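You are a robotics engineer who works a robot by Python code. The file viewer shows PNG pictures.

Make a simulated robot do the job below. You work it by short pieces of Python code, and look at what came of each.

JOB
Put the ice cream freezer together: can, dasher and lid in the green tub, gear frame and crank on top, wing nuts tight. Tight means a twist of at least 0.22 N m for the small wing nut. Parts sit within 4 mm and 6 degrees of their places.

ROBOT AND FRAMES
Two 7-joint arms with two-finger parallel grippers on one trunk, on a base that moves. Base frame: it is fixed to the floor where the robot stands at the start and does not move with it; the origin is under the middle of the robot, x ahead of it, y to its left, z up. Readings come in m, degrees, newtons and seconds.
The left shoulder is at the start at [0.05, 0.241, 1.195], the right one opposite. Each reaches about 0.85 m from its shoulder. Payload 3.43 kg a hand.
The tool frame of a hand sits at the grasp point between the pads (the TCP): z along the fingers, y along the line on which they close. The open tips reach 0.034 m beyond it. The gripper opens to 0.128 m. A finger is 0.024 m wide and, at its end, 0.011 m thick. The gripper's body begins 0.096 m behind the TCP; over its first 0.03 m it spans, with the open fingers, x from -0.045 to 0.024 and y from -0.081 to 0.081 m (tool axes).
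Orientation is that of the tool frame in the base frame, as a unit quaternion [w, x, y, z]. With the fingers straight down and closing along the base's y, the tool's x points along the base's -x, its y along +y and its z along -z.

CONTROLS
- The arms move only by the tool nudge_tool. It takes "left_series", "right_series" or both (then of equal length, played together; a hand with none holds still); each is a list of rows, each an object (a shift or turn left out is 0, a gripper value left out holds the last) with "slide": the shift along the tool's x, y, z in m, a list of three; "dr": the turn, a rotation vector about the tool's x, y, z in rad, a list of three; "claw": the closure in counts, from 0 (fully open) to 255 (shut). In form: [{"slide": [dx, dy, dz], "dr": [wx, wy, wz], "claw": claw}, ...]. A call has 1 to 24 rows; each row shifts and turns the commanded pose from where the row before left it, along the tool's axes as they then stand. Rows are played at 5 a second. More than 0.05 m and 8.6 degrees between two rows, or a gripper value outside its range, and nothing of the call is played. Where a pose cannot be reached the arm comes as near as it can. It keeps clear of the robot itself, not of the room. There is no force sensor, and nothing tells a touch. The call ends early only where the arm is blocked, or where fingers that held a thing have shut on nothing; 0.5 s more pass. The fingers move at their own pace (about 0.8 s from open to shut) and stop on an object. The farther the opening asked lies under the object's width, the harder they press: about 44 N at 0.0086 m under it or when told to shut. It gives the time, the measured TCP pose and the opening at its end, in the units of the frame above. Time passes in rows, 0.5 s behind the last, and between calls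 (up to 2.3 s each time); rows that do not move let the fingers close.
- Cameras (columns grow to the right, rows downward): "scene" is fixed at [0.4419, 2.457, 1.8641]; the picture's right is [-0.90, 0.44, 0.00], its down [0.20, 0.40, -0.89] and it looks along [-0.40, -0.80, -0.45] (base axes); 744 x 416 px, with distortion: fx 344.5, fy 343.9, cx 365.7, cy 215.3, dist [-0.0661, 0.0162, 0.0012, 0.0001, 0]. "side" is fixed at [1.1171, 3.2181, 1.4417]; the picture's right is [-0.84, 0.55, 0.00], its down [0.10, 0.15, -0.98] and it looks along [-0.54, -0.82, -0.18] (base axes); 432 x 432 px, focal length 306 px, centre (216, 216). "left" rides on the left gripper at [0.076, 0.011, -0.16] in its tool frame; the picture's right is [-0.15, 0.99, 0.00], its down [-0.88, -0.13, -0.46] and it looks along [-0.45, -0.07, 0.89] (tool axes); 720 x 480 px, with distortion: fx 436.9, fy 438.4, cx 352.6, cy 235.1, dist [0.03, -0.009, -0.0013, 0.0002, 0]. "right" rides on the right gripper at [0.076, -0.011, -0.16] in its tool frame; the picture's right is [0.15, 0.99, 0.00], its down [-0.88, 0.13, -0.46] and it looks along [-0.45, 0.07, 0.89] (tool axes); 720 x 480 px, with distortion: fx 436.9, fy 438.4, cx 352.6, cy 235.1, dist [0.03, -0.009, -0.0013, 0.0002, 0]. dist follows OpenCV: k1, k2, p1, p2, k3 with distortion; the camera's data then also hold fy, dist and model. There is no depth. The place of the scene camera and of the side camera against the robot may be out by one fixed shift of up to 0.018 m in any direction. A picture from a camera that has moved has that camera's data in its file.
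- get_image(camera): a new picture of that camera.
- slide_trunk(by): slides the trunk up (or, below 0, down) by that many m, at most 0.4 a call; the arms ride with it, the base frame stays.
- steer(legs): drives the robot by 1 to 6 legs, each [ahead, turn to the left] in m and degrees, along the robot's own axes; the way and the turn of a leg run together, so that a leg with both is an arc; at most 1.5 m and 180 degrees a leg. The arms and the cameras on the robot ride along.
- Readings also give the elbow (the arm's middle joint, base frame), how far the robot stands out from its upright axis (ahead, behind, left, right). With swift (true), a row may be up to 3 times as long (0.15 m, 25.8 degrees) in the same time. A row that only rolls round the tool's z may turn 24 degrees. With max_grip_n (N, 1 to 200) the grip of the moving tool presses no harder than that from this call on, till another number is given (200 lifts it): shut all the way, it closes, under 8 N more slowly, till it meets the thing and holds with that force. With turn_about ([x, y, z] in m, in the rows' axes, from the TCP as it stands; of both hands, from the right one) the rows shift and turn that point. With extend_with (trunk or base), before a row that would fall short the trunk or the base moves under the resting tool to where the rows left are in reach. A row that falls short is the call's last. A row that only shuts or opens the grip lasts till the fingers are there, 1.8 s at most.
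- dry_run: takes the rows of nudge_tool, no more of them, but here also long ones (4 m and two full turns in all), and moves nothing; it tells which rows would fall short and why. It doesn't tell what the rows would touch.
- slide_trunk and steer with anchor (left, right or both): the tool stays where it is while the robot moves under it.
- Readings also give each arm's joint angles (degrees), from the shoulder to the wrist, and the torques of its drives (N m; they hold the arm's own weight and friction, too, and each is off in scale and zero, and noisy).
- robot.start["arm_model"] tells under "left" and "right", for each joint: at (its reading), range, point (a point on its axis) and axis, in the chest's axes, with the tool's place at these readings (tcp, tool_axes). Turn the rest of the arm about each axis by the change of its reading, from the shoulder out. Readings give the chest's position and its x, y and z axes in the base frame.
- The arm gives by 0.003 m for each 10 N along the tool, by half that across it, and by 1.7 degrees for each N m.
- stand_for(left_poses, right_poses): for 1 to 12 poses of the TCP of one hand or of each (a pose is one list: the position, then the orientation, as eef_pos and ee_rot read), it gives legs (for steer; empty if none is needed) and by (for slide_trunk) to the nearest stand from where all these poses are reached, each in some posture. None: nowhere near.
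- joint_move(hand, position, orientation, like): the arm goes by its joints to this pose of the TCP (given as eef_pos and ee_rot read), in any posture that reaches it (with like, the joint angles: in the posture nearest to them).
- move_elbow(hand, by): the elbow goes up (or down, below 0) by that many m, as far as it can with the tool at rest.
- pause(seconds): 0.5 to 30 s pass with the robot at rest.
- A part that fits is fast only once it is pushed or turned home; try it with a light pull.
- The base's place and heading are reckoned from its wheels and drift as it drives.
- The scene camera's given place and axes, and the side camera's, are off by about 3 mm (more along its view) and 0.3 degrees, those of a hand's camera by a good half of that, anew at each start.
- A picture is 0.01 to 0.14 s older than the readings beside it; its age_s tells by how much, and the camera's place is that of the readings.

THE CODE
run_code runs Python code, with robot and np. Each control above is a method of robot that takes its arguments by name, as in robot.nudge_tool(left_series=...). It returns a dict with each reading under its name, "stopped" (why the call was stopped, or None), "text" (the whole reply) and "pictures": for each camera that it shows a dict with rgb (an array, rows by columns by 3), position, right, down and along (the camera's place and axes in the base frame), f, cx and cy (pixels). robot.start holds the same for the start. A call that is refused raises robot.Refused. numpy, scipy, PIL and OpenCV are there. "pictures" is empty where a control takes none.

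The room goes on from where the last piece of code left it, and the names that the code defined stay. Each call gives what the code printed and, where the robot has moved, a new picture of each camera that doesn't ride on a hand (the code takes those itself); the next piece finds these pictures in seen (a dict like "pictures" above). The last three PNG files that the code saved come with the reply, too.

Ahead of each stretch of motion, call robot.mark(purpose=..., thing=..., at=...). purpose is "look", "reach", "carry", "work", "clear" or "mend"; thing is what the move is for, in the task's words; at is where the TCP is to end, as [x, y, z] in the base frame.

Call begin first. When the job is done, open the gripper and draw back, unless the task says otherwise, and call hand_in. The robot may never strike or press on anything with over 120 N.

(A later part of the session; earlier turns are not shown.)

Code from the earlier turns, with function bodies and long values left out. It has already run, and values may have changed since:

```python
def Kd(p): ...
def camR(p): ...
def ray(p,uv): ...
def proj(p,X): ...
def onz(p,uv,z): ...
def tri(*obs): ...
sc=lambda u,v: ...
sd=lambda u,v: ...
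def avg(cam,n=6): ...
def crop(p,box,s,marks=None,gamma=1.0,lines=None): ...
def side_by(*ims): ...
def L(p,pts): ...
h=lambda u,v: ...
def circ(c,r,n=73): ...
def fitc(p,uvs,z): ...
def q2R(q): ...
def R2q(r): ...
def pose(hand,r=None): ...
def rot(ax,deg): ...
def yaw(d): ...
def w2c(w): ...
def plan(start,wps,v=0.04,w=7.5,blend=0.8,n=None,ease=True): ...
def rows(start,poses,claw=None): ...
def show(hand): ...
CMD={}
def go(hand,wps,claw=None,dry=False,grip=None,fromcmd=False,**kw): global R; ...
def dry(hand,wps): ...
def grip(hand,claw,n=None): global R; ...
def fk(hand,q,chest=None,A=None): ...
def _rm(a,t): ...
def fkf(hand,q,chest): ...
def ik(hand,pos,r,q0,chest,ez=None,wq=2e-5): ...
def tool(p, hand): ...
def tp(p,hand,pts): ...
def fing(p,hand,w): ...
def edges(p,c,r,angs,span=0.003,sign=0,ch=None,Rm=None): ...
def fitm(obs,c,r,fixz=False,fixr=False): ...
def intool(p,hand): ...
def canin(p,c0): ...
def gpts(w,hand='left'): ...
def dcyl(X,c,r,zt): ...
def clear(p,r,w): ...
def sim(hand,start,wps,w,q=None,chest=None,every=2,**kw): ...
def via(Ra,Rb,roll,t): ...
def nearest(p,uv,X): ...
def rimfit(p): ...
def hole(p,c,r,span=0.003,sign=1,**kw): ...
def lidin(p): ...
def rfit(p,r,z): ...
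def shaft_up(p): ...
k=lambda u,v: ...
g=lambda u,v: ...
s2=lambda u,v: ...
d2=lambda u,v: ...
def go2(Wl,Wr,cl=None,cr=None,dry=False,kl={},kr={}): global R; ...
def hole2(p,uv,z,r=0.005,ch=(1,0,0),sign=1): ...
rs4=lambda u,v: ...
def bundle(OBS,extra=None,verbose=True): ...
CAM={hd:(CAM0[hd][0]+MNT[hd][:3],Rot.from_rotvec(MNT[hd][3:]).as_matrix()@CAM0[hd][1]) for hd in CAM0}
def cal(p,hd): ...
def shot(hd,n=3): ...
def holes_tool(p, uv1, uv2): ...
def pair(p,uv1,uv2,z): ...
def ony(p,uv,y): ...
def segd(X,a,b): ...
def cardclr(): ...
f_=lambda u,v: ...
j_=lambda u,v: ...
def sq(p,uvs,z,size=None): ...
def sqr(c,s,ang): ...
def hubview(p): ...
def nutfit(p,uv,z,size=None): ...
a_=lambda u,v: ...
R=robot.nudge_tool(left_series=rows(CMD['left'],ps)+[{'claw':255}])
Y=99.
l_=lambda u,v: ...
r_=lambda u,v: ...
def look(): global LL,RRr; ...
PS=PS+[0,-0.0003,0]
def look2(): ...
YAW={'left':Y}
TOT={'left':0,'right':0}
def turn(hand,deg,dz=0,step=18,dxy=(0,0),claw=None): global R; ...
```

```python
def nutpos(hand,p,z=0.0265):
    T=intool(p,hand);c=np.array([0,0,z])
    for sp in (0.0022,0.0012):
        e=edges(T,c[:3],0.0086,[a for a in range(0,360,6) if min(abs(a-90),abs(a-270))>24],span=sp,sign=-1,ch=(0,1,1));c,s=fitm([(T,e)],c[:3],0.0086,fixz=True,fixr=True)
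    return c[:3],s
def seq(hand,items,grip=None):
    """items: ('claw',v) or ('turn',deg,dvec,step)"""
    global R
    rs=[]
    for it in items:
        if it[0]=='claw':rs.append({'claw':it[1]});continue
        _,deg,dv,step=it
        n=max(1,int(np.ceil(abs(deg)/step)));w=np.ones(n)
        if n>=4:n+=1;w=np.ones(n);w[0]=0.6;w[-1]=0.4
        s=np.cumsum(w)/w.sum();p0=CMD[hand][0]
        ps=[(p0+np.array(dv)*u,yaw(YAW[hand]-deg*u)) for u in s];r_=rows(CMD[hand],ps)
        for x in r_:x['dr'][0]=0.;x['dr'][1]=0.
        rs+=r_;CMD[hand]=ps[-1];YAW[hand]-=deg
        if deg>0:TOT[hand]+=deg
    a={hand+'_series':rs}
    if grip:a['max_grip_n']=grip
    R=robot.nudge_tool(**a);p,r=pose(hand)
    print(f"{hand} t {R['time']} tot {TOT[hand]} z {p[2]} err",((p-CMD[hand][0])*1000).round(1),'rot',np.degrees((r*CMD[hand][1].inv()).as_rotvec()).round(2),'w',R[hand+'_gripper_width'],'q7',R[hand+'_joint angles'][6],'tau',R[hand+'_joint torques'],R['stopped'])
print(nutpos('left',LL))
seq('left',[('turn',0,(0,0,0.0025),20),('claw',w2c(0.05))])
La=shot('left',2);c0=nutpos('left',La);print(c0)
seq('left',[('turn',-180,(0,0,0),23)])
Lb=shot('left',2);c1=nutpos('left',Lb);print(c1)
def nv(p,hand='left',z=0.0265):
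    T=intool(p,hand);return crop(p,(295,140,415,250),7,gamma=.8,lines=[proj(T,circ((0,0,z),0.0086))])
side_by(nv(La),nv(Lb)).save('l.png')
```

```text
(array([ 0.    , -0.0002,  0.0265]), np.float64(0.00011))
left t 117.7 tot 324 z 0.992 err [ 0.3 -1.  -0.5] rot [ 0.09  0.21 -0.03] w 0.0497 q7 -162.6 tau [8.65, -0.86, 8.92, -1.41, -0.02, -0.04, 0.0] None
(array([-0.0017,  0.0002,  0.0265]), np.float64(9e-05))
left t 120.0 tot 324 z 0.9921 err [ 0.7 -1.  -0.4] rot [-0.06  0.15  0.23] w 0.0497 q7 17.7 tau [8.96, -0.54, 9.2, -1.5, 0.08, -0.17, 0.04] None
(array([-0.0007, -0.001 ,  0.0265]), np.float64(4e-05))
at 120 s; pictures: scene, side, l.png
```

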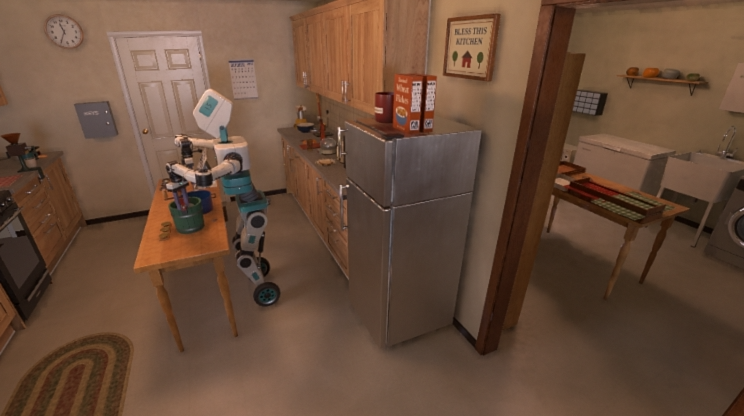

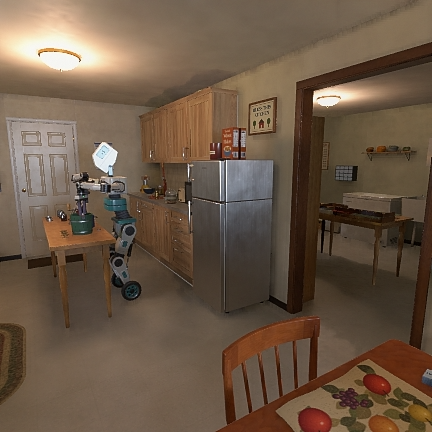

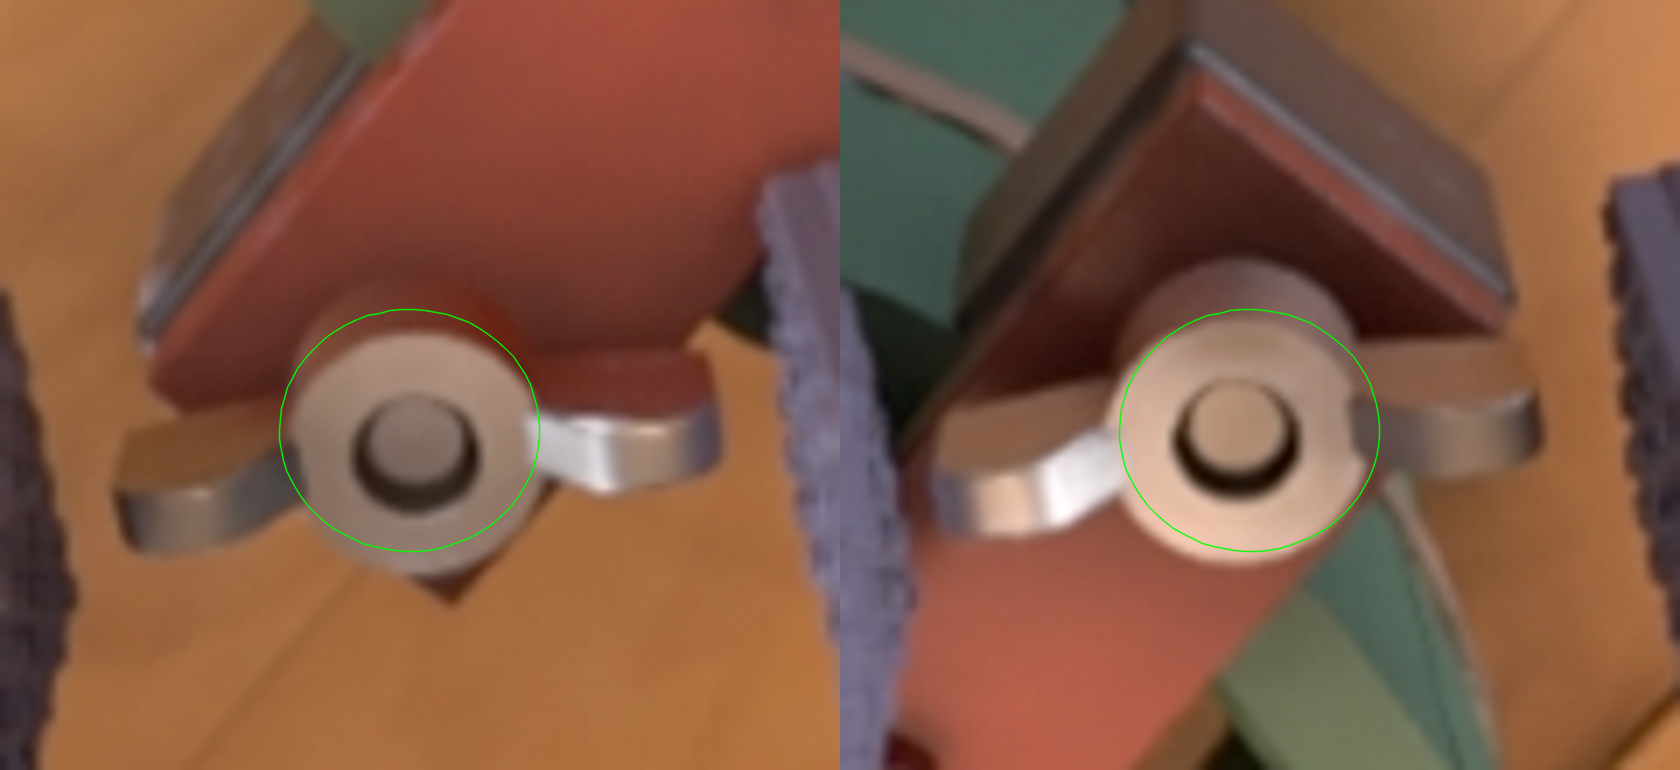

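```python
def depth(hand,p,guess,z=0.0265):
    """how far the stud's top is above the nut's top face (m)"""
    c,s=nutpos(hand,p,z);T=intool(p,hand);c2=c-[0,0,guess]
    for sp in (0.0009,0.0006):
        e=edges(T,c2[:3],0.003,range(70,291,8),span=sp,sign=-1);c2,s2=fitm([(T,e)],c2[:3],0.003,fixz=True)
    k_=(CAM[hand][0][0]-c[0])/(z-CAM[hand][0][2])
    return guess-(c2[0]-c[0])/k_,c2[3]
print(depth('left',La,-0.003),depth('left',Lb,-0.003))
AX={'left':np.array([-0.0008,-0.0003])}
ims=[];dep=-0.0028
corr=CMD['left'][1].apply([0.0005,-0.0006,-0.001])
for i in range(3):
    seq('left',[('turn',0,corr,20),('claw',255),('turn',180,(0,0,-0.000625),23)],grip=15)
    La=shot('left',2);dep,_=depth('left',La,dep+0.0006);print('  depth',round(dep*1000,2),_,nutpos('left',La)[0]);ims.append(nv(La).resize((630,577)))
    if R['stopped'] or abs(R['left_joint torques'][6])>0.15 or R['left_gripper_width']<0.036:break
    seq('left',[('claw',w2c(0.049)),('turn',-180,(0,0,0),23)])
    Lb=shot('left',2);c1=nutpos('left',Lb)[0];print('  open',c1,depth('left',Lb,dep))
    e=c1[:2]-AX['left']
    if R['stopped'] or np.abs(e).max()>0.002:break
    corr=CMD['left'][1].apply([*(0.7*e),0])
side_by(*ims).save('l.png')
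```

```text
(np.float64(-0.002490889766281523), np.float64(0.0030746159455607765)) (np.float64(-0.0025437032540484403), np.float64(0.0030747630681486286))
left t 123.5 tot 504 z 0.9932 err [ 0.4 -1.3  0.3] rot [-0.09 -0.21 -0.28] w 0.039 q7 -162.5 tau [8.18, 0.18, 7.96, -1.27, 0.34, -0.63, -0.06] None
  depth -1.71 0.0030578338432983507 [-0.0009 -0.0001  0.0265]
left t 126.4 tot 504 z 0.9934 err [1.1 0.6 0.5] rot [-0.15 -0.06 -0.03] w 0.0492 q7 17.5 tau [8.58, -1.47, 9.08, -2.11, 0.05, -0.18, -0.03] None
  open [-0.0012 -0.0005  0.0265] (np.float64(-0.001961483459970436), np.float64(0.003067534472399191))
left t 129.9 tot 684 z 0.9919 err [ 0.6  0.7 -0.3] rot [ 0.06 -0.15 -0.28] w 0.0393 q7 -162.5 tau [8.54, 0.04, 9.27, -1.02, -0.13, 0.15, -0.04] None
  depth -1.52 0.003039760172153648 [-0.001  -0.0001  0.0265]
left t 132.5 tot 684 z 0.9914 err [ 0.8 -0.  -0.8] rot [-0.36  0.03  0.08] w 0.0491 q7 17.4 tau [8.37, -0.51, 9.06, -1.77, -0.01, -0.02, -0.01] None
  open [-0.0004 -0.0005  0.0265] (np.float64(-0.0014166664222277688), np.float64(0.003046241259981303))
left t 135.9 tot 864 z 0.9902 err [-0.7 -0.5 -1.4] rot [-0.34 -0.23 -0.39] w 0.0391 q7 -162.9 tau [8.52, 1.35, 8.82, -1.73, -0.22, -1.12, -0.04] None
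  depth -0.62 0.003092388646294741 [-0.0009 -0.      0.0265]
left t 138.5 tot 864 z 0.9916 err [-0.3  0.8 -0. ] rot [ 0.06 -0.15 -0.03] w 0.0491 q7 17.7 tau [8.07, -0.67, 8.6, -1.3, -0.09, 0.07, 0.06] None
  open [-0.0023 -0.      0.0265] (np.float64(-0.0007109553499149376), np.float64(0.003044655420919603))
at 139 s; pictures: scene, side, l.png
```

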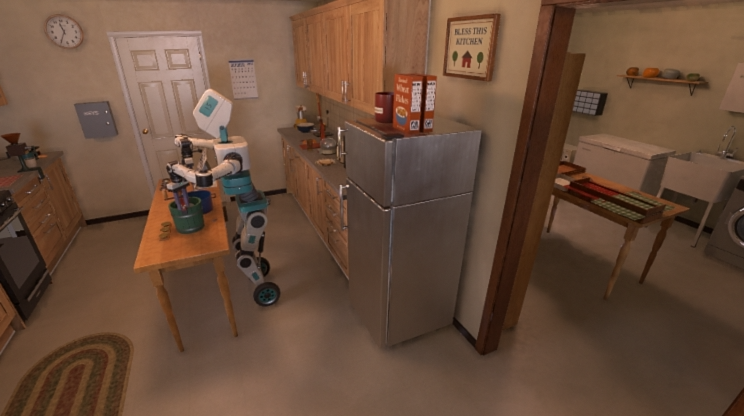

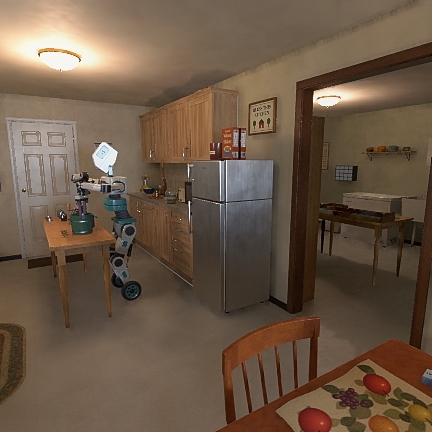

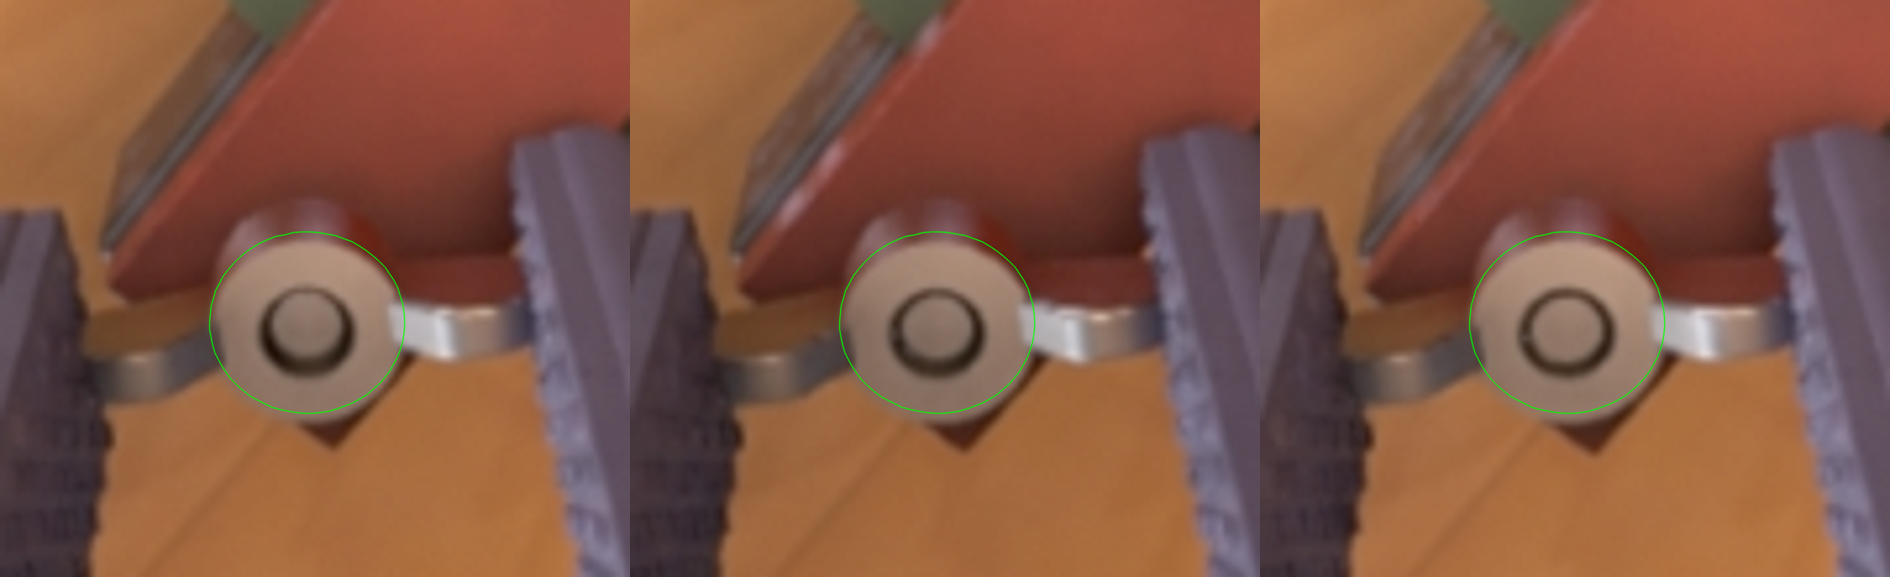

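```python
def strokes(hand,n,wmin,wopen,z=0.0265,g=15):
    global corr,dep,La,Lb
    ims=[]
    for i in range(n):
        seq(hand,[('turn',0,corr,20),('claw',255),('turn',180,(0,0,-0.000625),23)],grip=g)
        La=shot(hand,2);dep,_=depth(hand,La,dep+0.0006,z);print('  depth',round(dep*1000,2),_,nutpos(hand,La,z)[0]);ims.append(nv(La,hand,z).resize((630,577)))
        if R['stopped'] or abs(R[hand+'_joint torques'][6])>0.15 or R[hand+'_gripper_width']<wmin:print('BREAK');break
        seq(hand,[('claw',w2c(wopen)),('turn',-180,(0,0,0),23)])
        Lb=shot(hand,2);c1=nutpos(hand,Lb,z)[0];print('  open',c1,depth(hand,Lb,dep,z))
        e=c1[:2]-AX[hand]
        corr=CMD[hand][1].apply([*(0.4*e),0])
        if R['stopped'] or np.abs(e).max()>0.002:print('BREAK2');break
    side_by(*ims).save('l.png')
corr=corr*0.55
strokes('left',3,0.036,0.049)
RRr=shot('right');side_by(nv(Lb),crop(RRr,(580,260,720,400),6.8,gamma=.8)).save('a.png')
```

```text
left t 141.9 tot 1044 z 0.9909 err [ 0.5 -0.2 -0.1] rot [ 0.    0.   -0.28] w 0.0391 q7 -162.6 tau [8.62, -1.13, 9.51, -1.55, -0.15, 0.14, 0.01] None
  depth -0.01 0.0030380615732252827 [-0.001  -0.      0.0265]
left t 144.7 tot 1044 z 0.9908 err [ 0.4  0.2 -0.2] rot [-0.09 -0.21  0.44] w 0.049 q7 17.9 tau [9.05, -1.26, 8.73, -1.49, -0.13, -0.16, 0.03] None
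  open [-0.0007 -0.0004  0.0265] (np.float64(-0.0003143216880560383), np.float64(0.003057771404232459))
left t 148.2 tot 1224 z 0.9899 err [ 1.2 -0.8 -0.5] rot [ 0.11 -0.04 -0.28] w 0.0392 q7 -162.6 tau [7.4, 0.41, 7.96, -0.74, 0.11, -0.57, -0.07] None
  depth 0.44 0.0030403784716010918 [-0.0013 -0.0001  0.0265]
left t 151.1 tot 1224 z 0.989 err [ 1.3 -2.  -1.4] rot [-0.11  0.04 -0.03] w 0.0493 q7 17.6 tau [8.93, -0.21, 9.42, -1.34, -0.08, 0.07, 0.04] None
  open [-0.0002  0.0002  0.0265] (np.float64(0.00019066655770700458), np.float64(0.0030518912823544317))
left t 154.4 tot 1404 z 0.9893 err [ 0.4 -0.7 -0.4] rot [ 0.    0.   -0.18] w 0.0392 q7 -162.5 tau [8.42, 1.38, 8.97, -1.79, -0.31, -1.03, -0.07] None
  depth 0.85 0.0030384710627823605 [-0.0009 -0.      0.0265]
left t 157.3 tot 1404 z 0.9899 err [-1.3  0.9  0.2] rot [ 0.04  0.11 -0.03] w 0.0493 q7 17.5 tau [8.69, -0.95, 8.94, -1.69, 0.0, -0.17, 0.08] None
  open [-0.0021 -0.0002  0.0265] (np.float64(0.0007137536438366215), np.float64(0.003020361124568987))
at 157 s; pictures: scene, side, l.png, a.png
```

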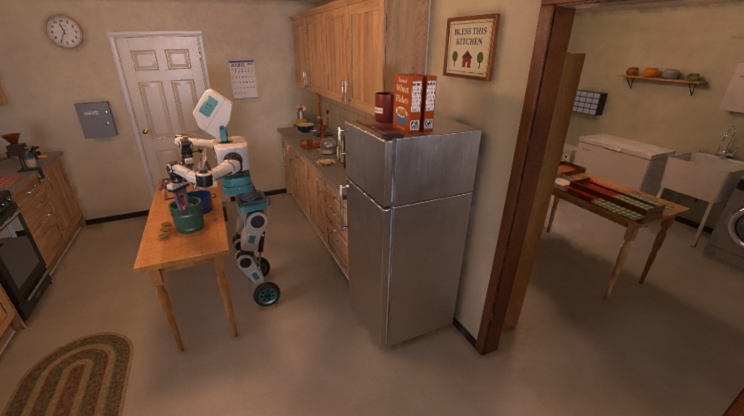

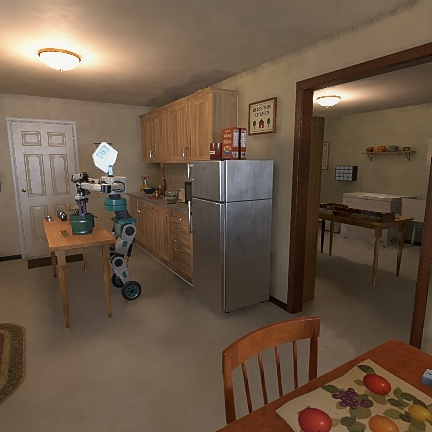

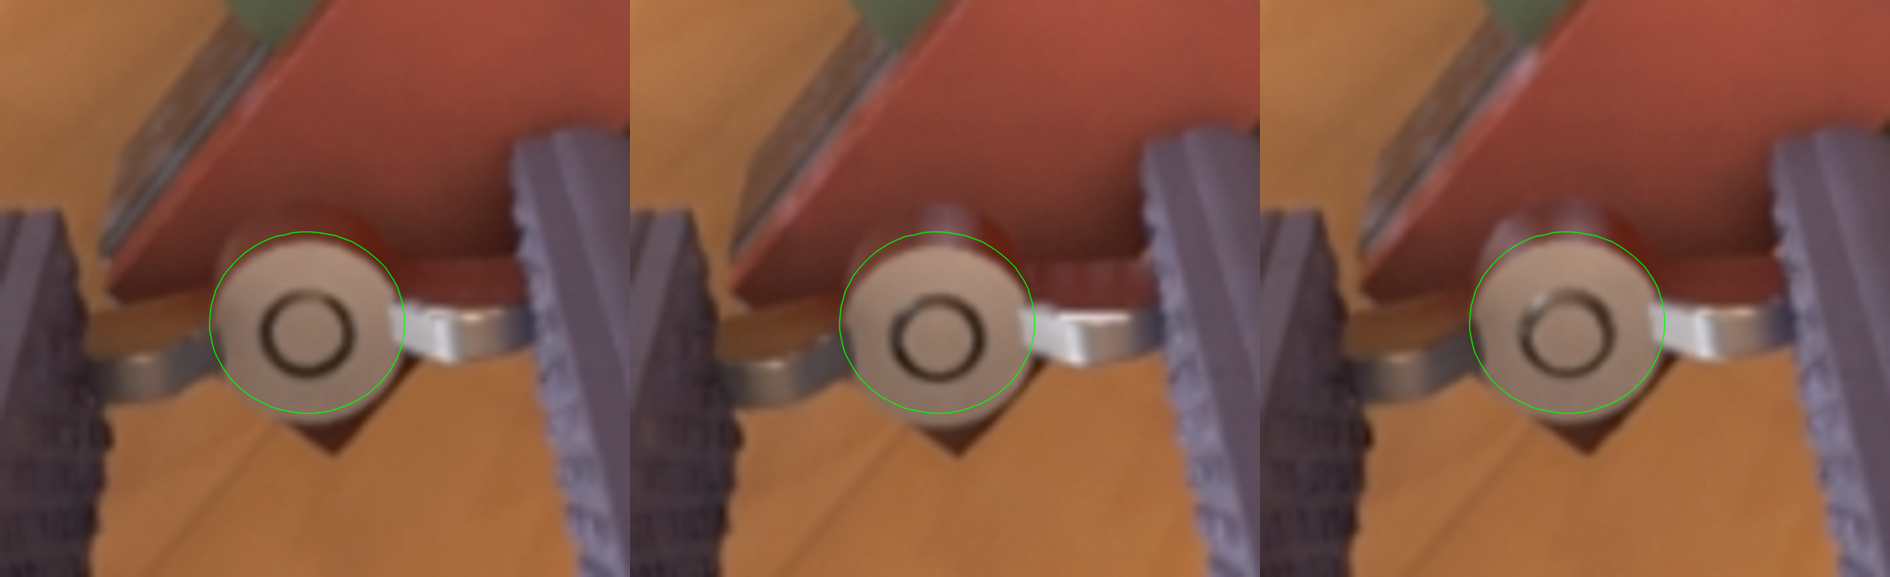

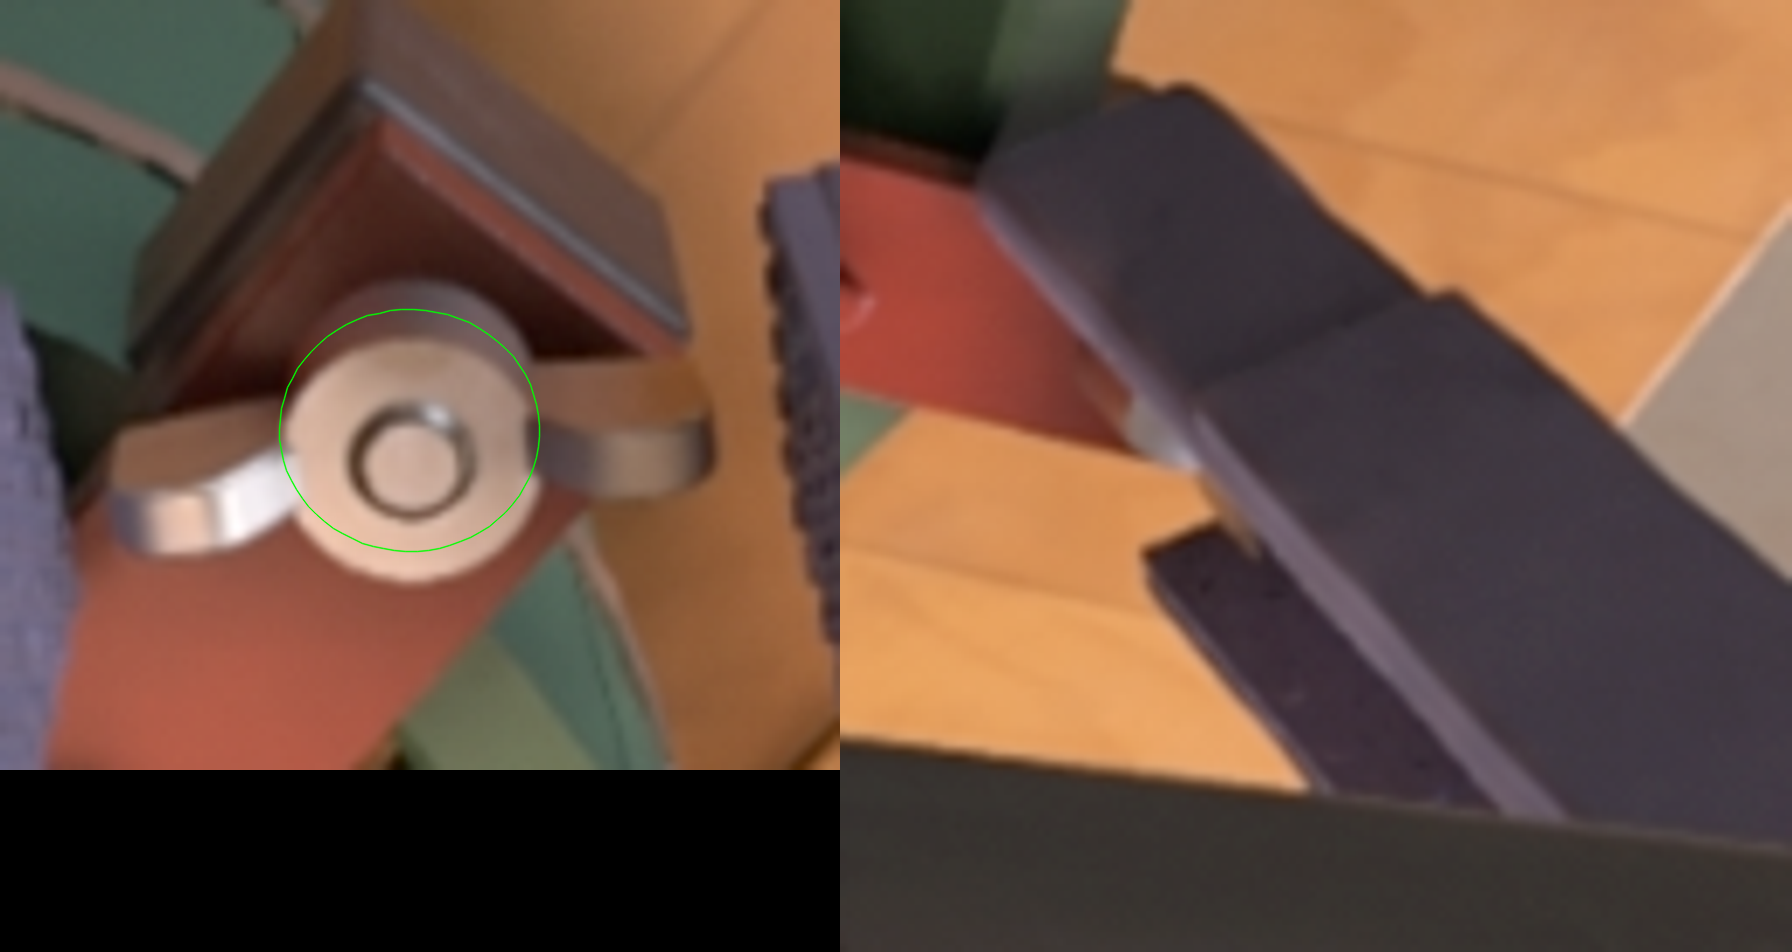

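```python
def careful(hand,n,wmin,wopen,z=0.0265,g=15,steps=(60,60,60)):
    global corr,dep,La,Lb
    for i in range(n):
        for j,s in enumerate(steps):
            seq(hand,([('turn',0,corr,20),('claw',255)] if j==0 else [])+[('turn',s,(0,0,-0.00058*s/180),21)],grip=g)
            if R['stopped'] or abs(R[hand+'_joint torques'][6])>0.125 or abs(R[hand+'_gripper_width']-wmin)>0.0012:
                La=shot(hand,2);nv(La,hand,z).save('l.png');print('SEAT?',depth(hand,La,dep,z));return True
        seq(hand,[('claw',w2c(wopen)),('turn',-180,(0,0,0),23)])
        Lb=shot(hand,2);c1=nutpos(hand,Lb,z)[0];dep=depth(hand,Lb,dep+0.0005,z)[0];print('  open',c1,dep)
        e=c1[:2]-AX[hand];corr=CMD[hand][1].apply([*(0.4*e),0]);nv(Lb,hand,z).save('l.png')
        if R['stopped'] or np.abs(e).max()>0.002:print('BREAK2');return False
careful('left',2,0.0392,0.048)
```

```text
left t 159.6 tot 1464 z 0.9889 err [-0.8  0.  -0.7] rot [0.02 0.16 0.05] w 0.0393 q7 -42.1 tau [7.9, -0.24, 8.81, -2.2, -0.33, -0.02, -0.19] None
SEAT? (np.float64(0.0007590668139970831), np.float64(0.0030550009976253135))
at 160 s; pictures: scene, side, l.png
```

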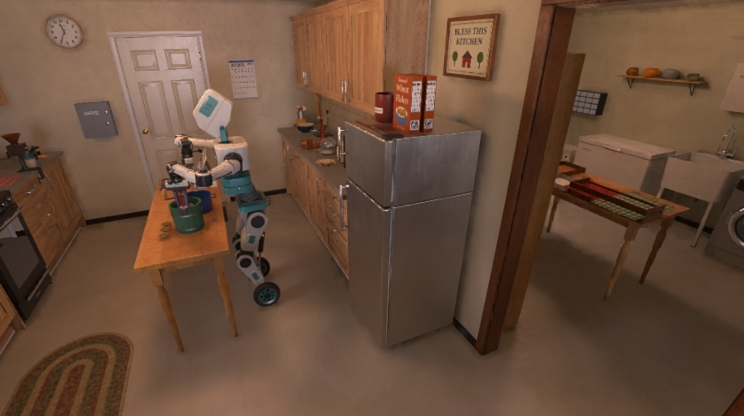

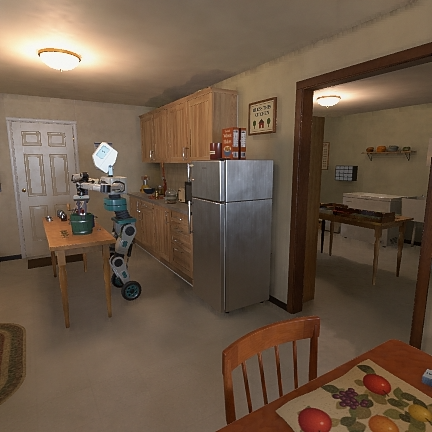

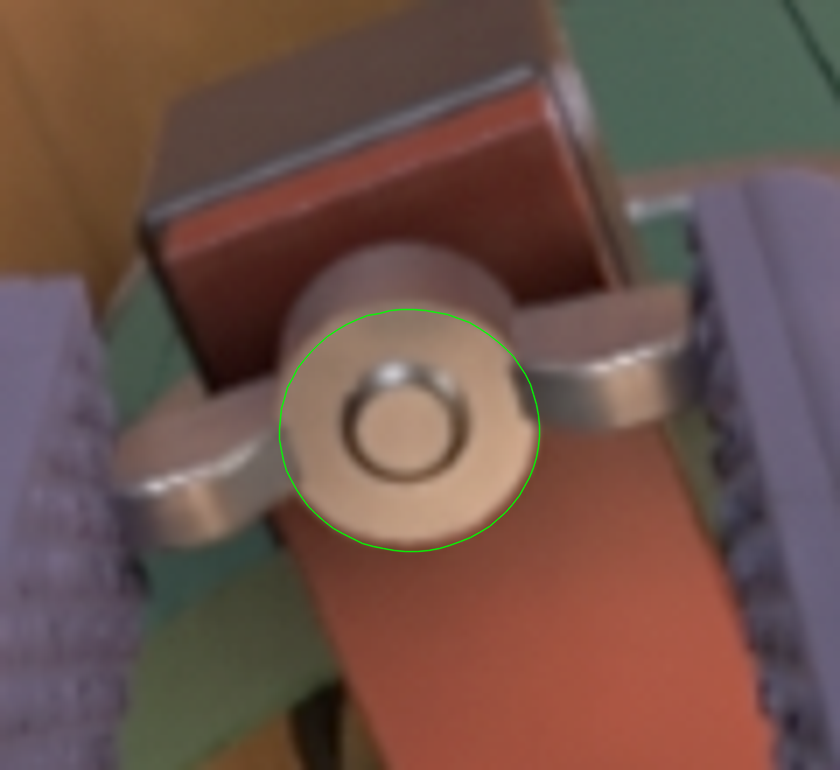

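```python
def wingang(hand,p,z=0.0265):
    c,s=nutpos(hand,p,z);T=intool(p,hand);return c
ims=[nv(La).resize((630,577))]
seq('left',[('claw',255),('turn',8,(0,0,0),4)],grip=200)
La=shot('left',2);ims.append(nv(La).resize((630,577)));print(nutpos('left',La))
side_by(*ims).save('l.png')
```

```text
left t 160.5 tot 1472 z 0.9888 err [-0.1 -1.4 -0.8] rot [-0.19  0.29  0.67] w 0.0385 q7 -49.9 tau [8.89, -0.41, 9.49, -2.49, -0.57, -0.01, -0.42] None
(array([ 0.    , -0.0001,  0.0265]), np.float64(9e-05))
at 161 s; pictures: scene, side, l.png
```

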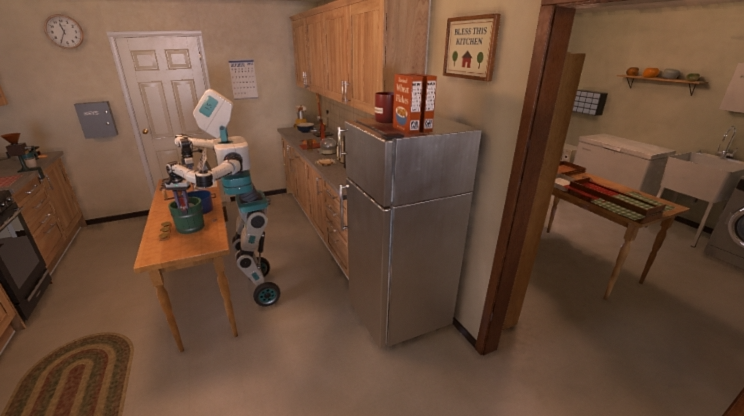

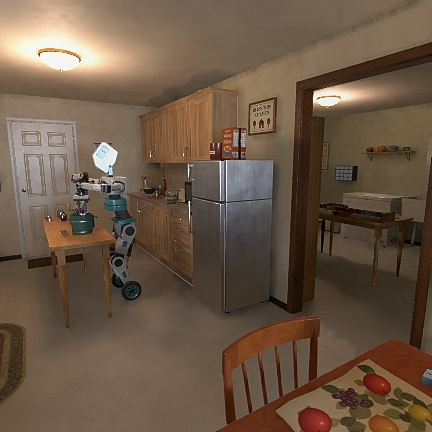

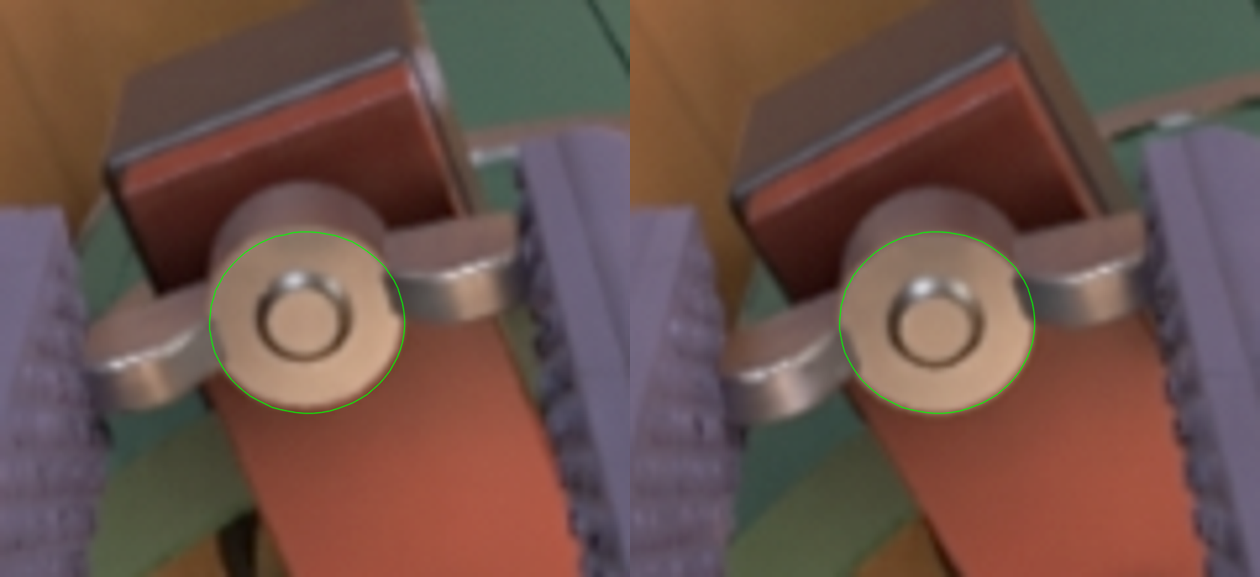

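```python
R=robot.pause(seconds=0.5);print(R['left_joint torques'])
assert R['left_joint torques'][6]<-0.32
p=CMD['left'][0]
robot.mark(purpose='clear',thing='wing nut',at=[0.62,0.40,1.08])
seq('left',[('claw',w2c(0.05))])
Lb=shot('left',2)
Yl=YAW['left']
go('left',[(p+[0,0.003,0.06],yaw(Yl)),((0.62,0.40,1.08),yaw(Yl+15))],fromcmd=True,v=0.04,blend=1.2);YAW['left']=Yl+15
RS=shot('right')
crop(RS,(0,0,720,480),2).save('r.png');side_by(nv(Lb),crop(RS,(580,260,720,400),6.8,gamma=.8)).save('a.png')
print(nutfit(RS,h(937,58),0.770))
```

```text
[9.02, -1.03, 9.24, -2.65, -0.53, -0.12, -0.33]
left t 161.9 tot 1472 z 0.9885 err [ 0.3 -1.2 -1.1] rot [ 0.35  0.09 -0.16] w 0.0496 q7 -50.4 tau [8.94, -0.5, 8.95, -1.63, -0.02, -0.01, 0.02] None
left t 164.0 pos [0.6218 0.3978 1.0775] rv(from down) [ -0.26   0.   -98.03] w 0.0496 stop None
   q [103.1, 77.0, -81.9, 108.3, 100.0, -108.8, -64.6] tau [7.17, -2.22, 8.9, -1.78, -0.08, 0.05, 0.05] elb [0.3766, 0.5358, 1.2153] chest [0.2373, -0.002, 1.1909]
   err mm [ 1.8 -2.2 -2.5] deg [-0.15  0.17 -0.03] []
(array([0.4744, 0.0901, 0.77  , 0.004 ]), array([0.4744, 0.0901, 0.77  , 0.0086]))
at 164 s; pictures: scene, side, r.png, a.png
```

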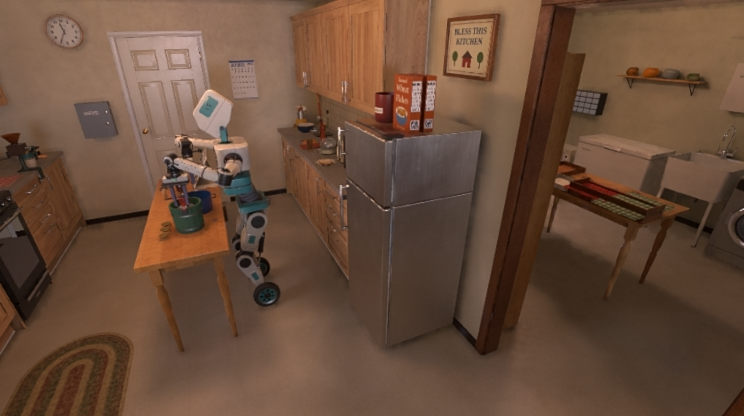

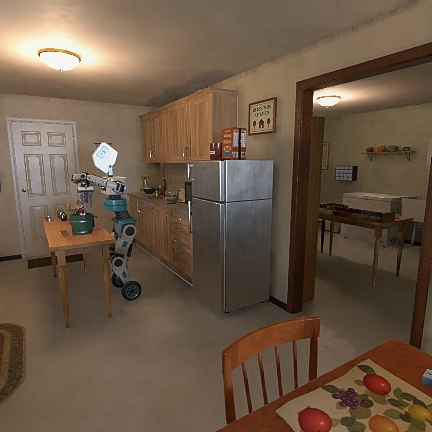

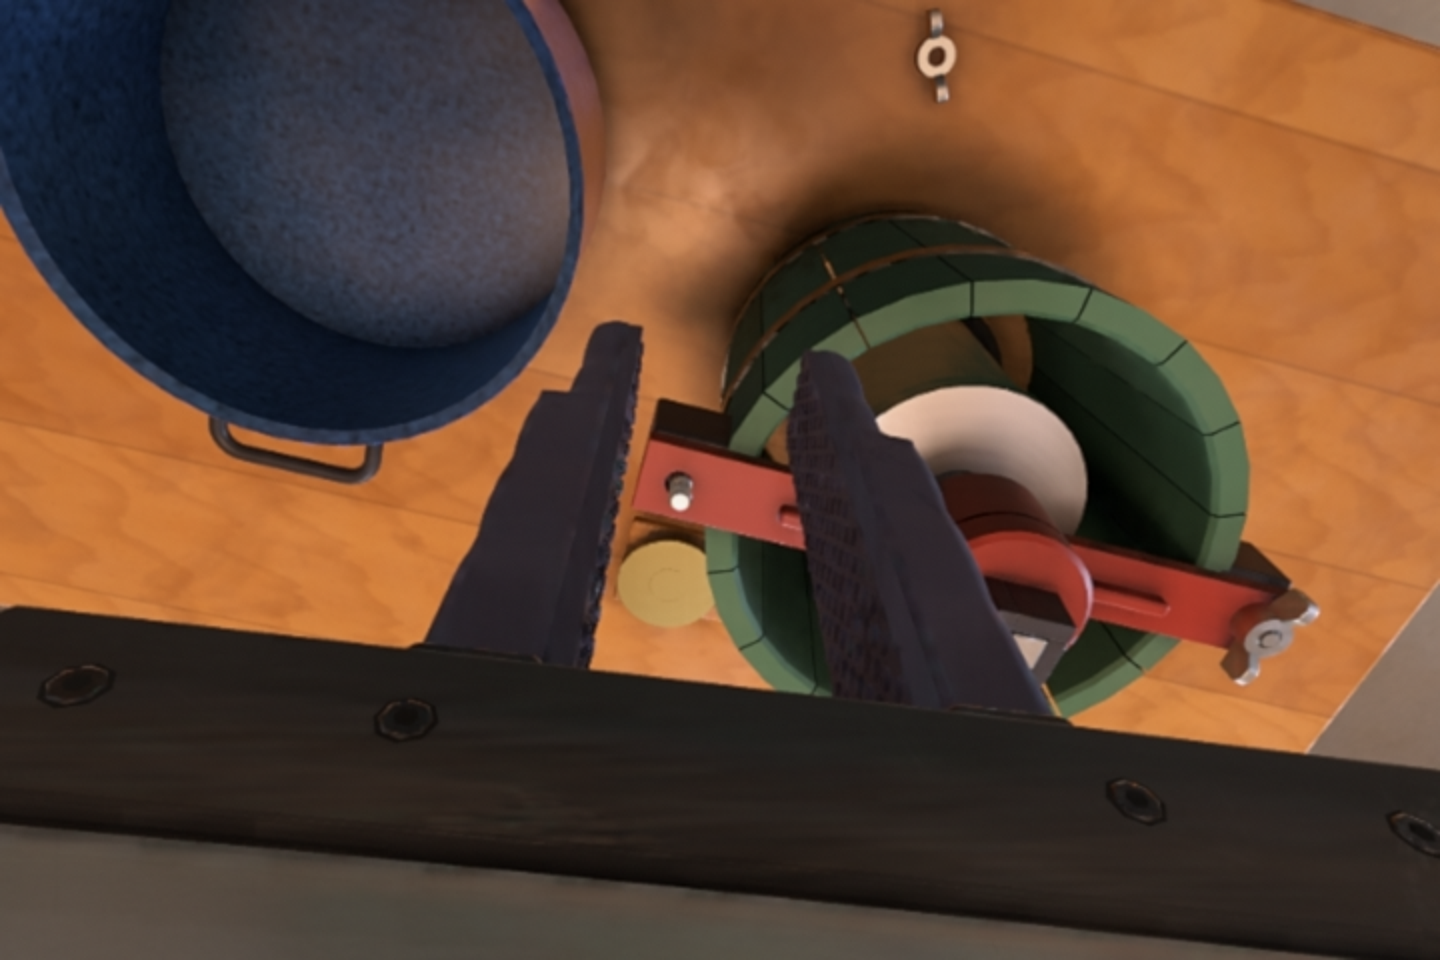

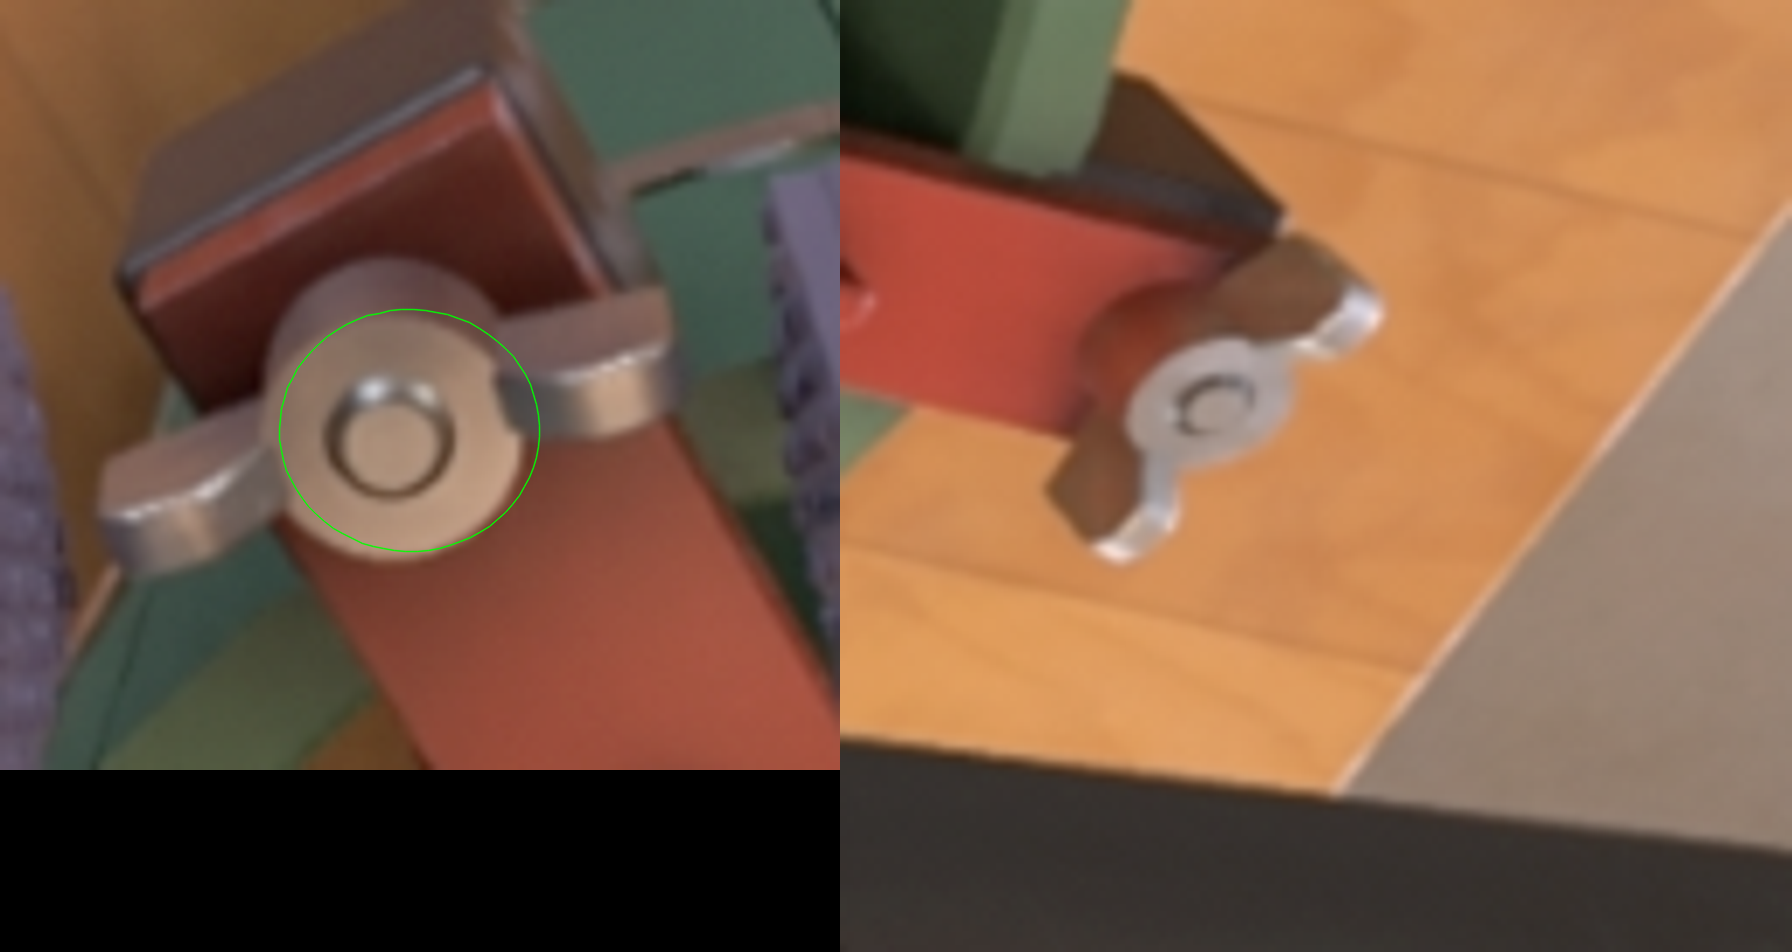

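```python
d=onz(RS,h(941.5,93),0.778)-onz(RS,h(936,19),0.778);azR=np.degrees(np.arctan2(d[1],d[0]));print(azR)
for yw in (10,20,30):
    dry('right',[((0.505,0.05,0.99),yaw(yw)),((0.476,0.09,0.88),yaw(yw)),((0.4744,0.09,0.796),yaw(yw))])
for dx in (0.02,0.04,0.06):
    dry('right',[((0.4744+dx,0.09,1.0),yaw(20)),((0.4744+dx,0.09,0.88),yaw(20)),((0.4744+dx,0.09,0.796),yaw(20))])
crop(avg('side',6),(60,160,130,240),12,gamma=.8).save('a.png')
```

```text
25.170580928861003
right hand would fall short: row 2, 3 (row 2: the arm would meet the robot's body; short by 0.004 m and 0.0 degrees; another posture of the arm reaches the last pose; with extend_with the robot looks for a place from which the rows are in reach)
every row is in reach
every row is in reach
every row is in reach
every row is in reach
every row is in reach
at 164 s; pictures: scene, side, a.png
```

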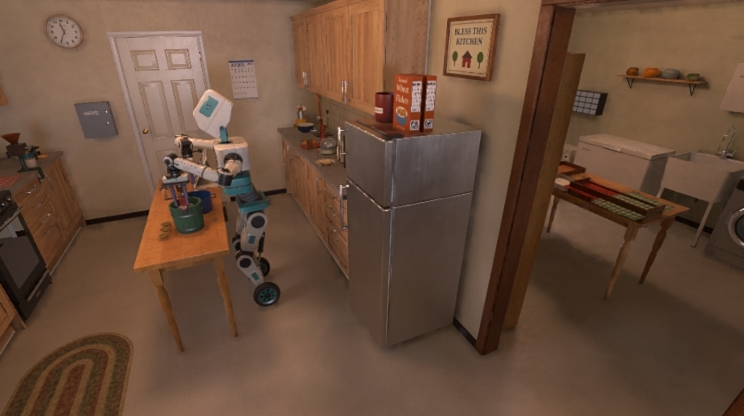

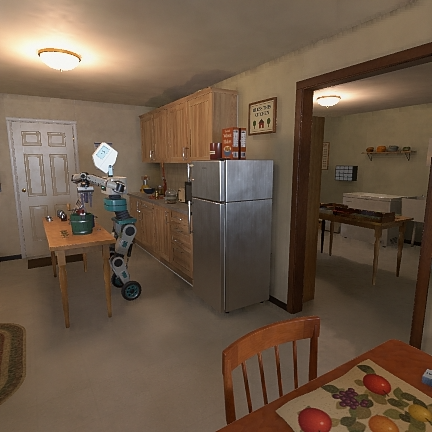

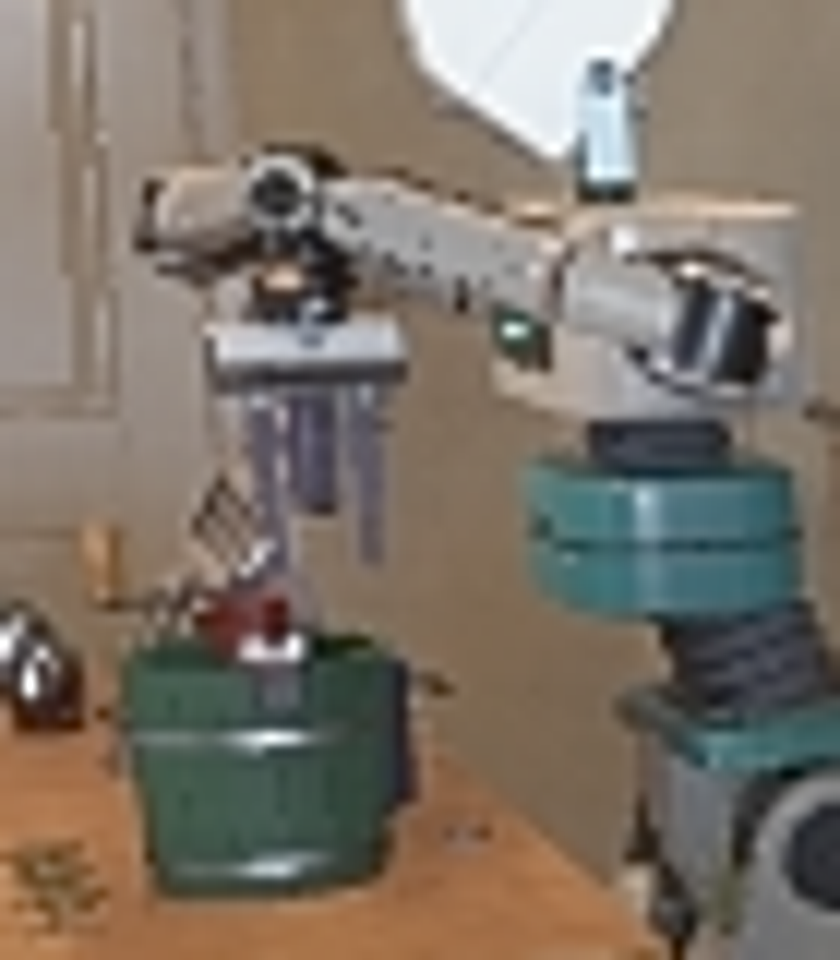

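```python
import inspect
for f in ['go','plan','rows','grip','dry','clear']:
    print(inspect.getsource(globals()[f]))
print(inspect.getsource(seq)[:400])
Ra=shot('right',3)
NR=np.array([0.4744,0.0901,0.7695]);SR=np.array([0.6263,0.0052,0.962])
print(proj(Ra,NR),proj(Ra,SR))
crop(Ra,(0,0,720,480),2,marks=[proj(Ra,NR)[0],proj(Ra,SR)[0]]).save('r.png')
```

```text
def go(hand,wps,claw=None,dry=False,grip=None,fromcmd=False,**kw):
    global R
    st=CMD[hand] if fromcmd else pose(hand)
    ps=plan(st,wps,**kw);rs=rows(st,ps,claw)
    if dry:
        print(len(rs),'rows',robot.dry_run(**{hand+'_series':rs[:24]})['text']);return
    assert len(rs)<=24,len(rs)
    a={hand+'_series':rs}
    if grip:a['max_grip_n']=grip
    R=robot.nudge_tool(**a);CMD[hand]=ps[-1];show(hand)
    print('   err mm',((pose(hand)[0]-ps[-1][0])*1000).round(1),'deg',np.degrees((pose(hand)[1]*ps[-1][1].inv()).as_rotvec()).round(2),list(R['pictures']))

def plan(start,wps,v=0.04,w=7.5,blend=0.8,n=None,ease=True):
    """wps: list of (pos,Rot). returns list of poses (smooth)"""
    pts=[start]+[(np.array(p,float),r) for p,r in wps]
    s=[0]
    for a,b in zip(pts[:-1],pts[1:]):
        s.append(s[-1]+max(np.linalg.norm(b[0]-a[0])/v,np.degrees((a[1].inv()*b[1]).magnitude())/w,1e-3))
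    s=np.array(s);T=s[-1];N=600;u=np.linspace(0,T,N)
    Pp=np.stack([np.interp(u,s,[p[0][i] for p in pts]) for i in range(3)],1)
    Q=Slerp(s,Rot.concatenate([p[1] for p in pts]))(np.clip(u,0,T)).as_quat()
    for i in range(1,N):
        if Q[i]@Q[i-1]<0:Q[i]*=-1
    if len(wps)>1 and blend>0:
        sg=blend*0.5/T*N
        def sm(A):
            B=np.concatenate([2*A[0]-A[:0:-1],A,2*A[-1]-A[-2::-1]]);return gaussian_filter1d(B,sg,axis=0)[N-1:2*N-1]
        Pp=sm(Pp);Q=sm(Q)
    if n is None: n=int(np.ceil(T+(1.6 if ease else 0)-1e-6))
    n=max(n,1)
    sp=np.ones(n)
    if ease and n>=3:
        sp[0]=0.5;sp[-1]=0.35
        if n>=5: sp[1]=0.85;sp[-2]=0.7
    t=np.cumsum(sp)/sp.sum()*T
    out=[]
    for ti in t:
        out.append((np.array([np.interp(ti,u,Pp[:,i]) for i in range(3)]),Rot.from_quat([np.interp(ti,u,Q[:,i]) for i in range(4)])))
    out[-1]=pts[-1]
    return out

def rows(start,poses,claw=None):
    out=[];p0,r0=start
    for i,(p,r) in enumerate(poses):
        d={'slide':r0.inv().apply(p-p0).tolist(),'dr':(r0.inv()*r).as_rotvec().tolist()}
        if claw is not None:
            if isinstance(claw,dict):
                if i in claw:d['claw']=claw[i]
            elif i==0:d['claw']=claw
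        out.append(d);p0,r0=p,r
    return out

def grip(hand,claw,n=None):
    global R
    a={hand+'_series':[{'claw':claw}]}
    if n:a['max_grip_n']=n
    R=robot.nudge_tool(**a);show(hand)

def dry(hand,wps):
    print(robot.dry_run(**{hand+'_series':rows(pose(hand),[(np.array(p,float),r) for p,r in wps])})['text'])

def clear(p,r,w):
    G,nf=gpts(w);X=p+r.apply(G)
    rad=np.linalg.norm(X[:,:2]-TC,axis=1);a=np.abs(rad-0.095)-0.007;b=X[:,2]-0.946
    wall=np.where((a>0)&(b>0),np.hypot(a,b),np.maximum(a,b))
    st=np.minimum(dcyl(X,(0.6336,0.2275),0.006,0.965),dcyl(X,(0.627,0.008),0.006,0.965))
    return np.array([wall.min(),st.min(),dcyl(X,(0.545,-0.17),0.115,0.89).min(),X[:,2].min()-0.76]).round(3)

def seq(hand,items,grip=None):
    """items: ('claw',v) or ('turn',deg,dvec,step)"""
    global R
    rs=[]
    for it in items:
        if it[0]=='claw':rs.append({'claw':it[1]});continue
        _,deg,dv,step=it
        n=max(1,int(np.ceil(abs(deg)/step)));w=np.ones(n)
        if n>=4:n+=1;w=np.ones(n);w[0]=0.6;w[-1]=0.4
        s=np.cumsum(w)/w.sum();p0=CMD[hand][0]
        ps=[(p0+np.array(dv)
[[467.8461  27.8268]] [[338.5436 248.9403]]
at 164 s; pictures: r.png
```

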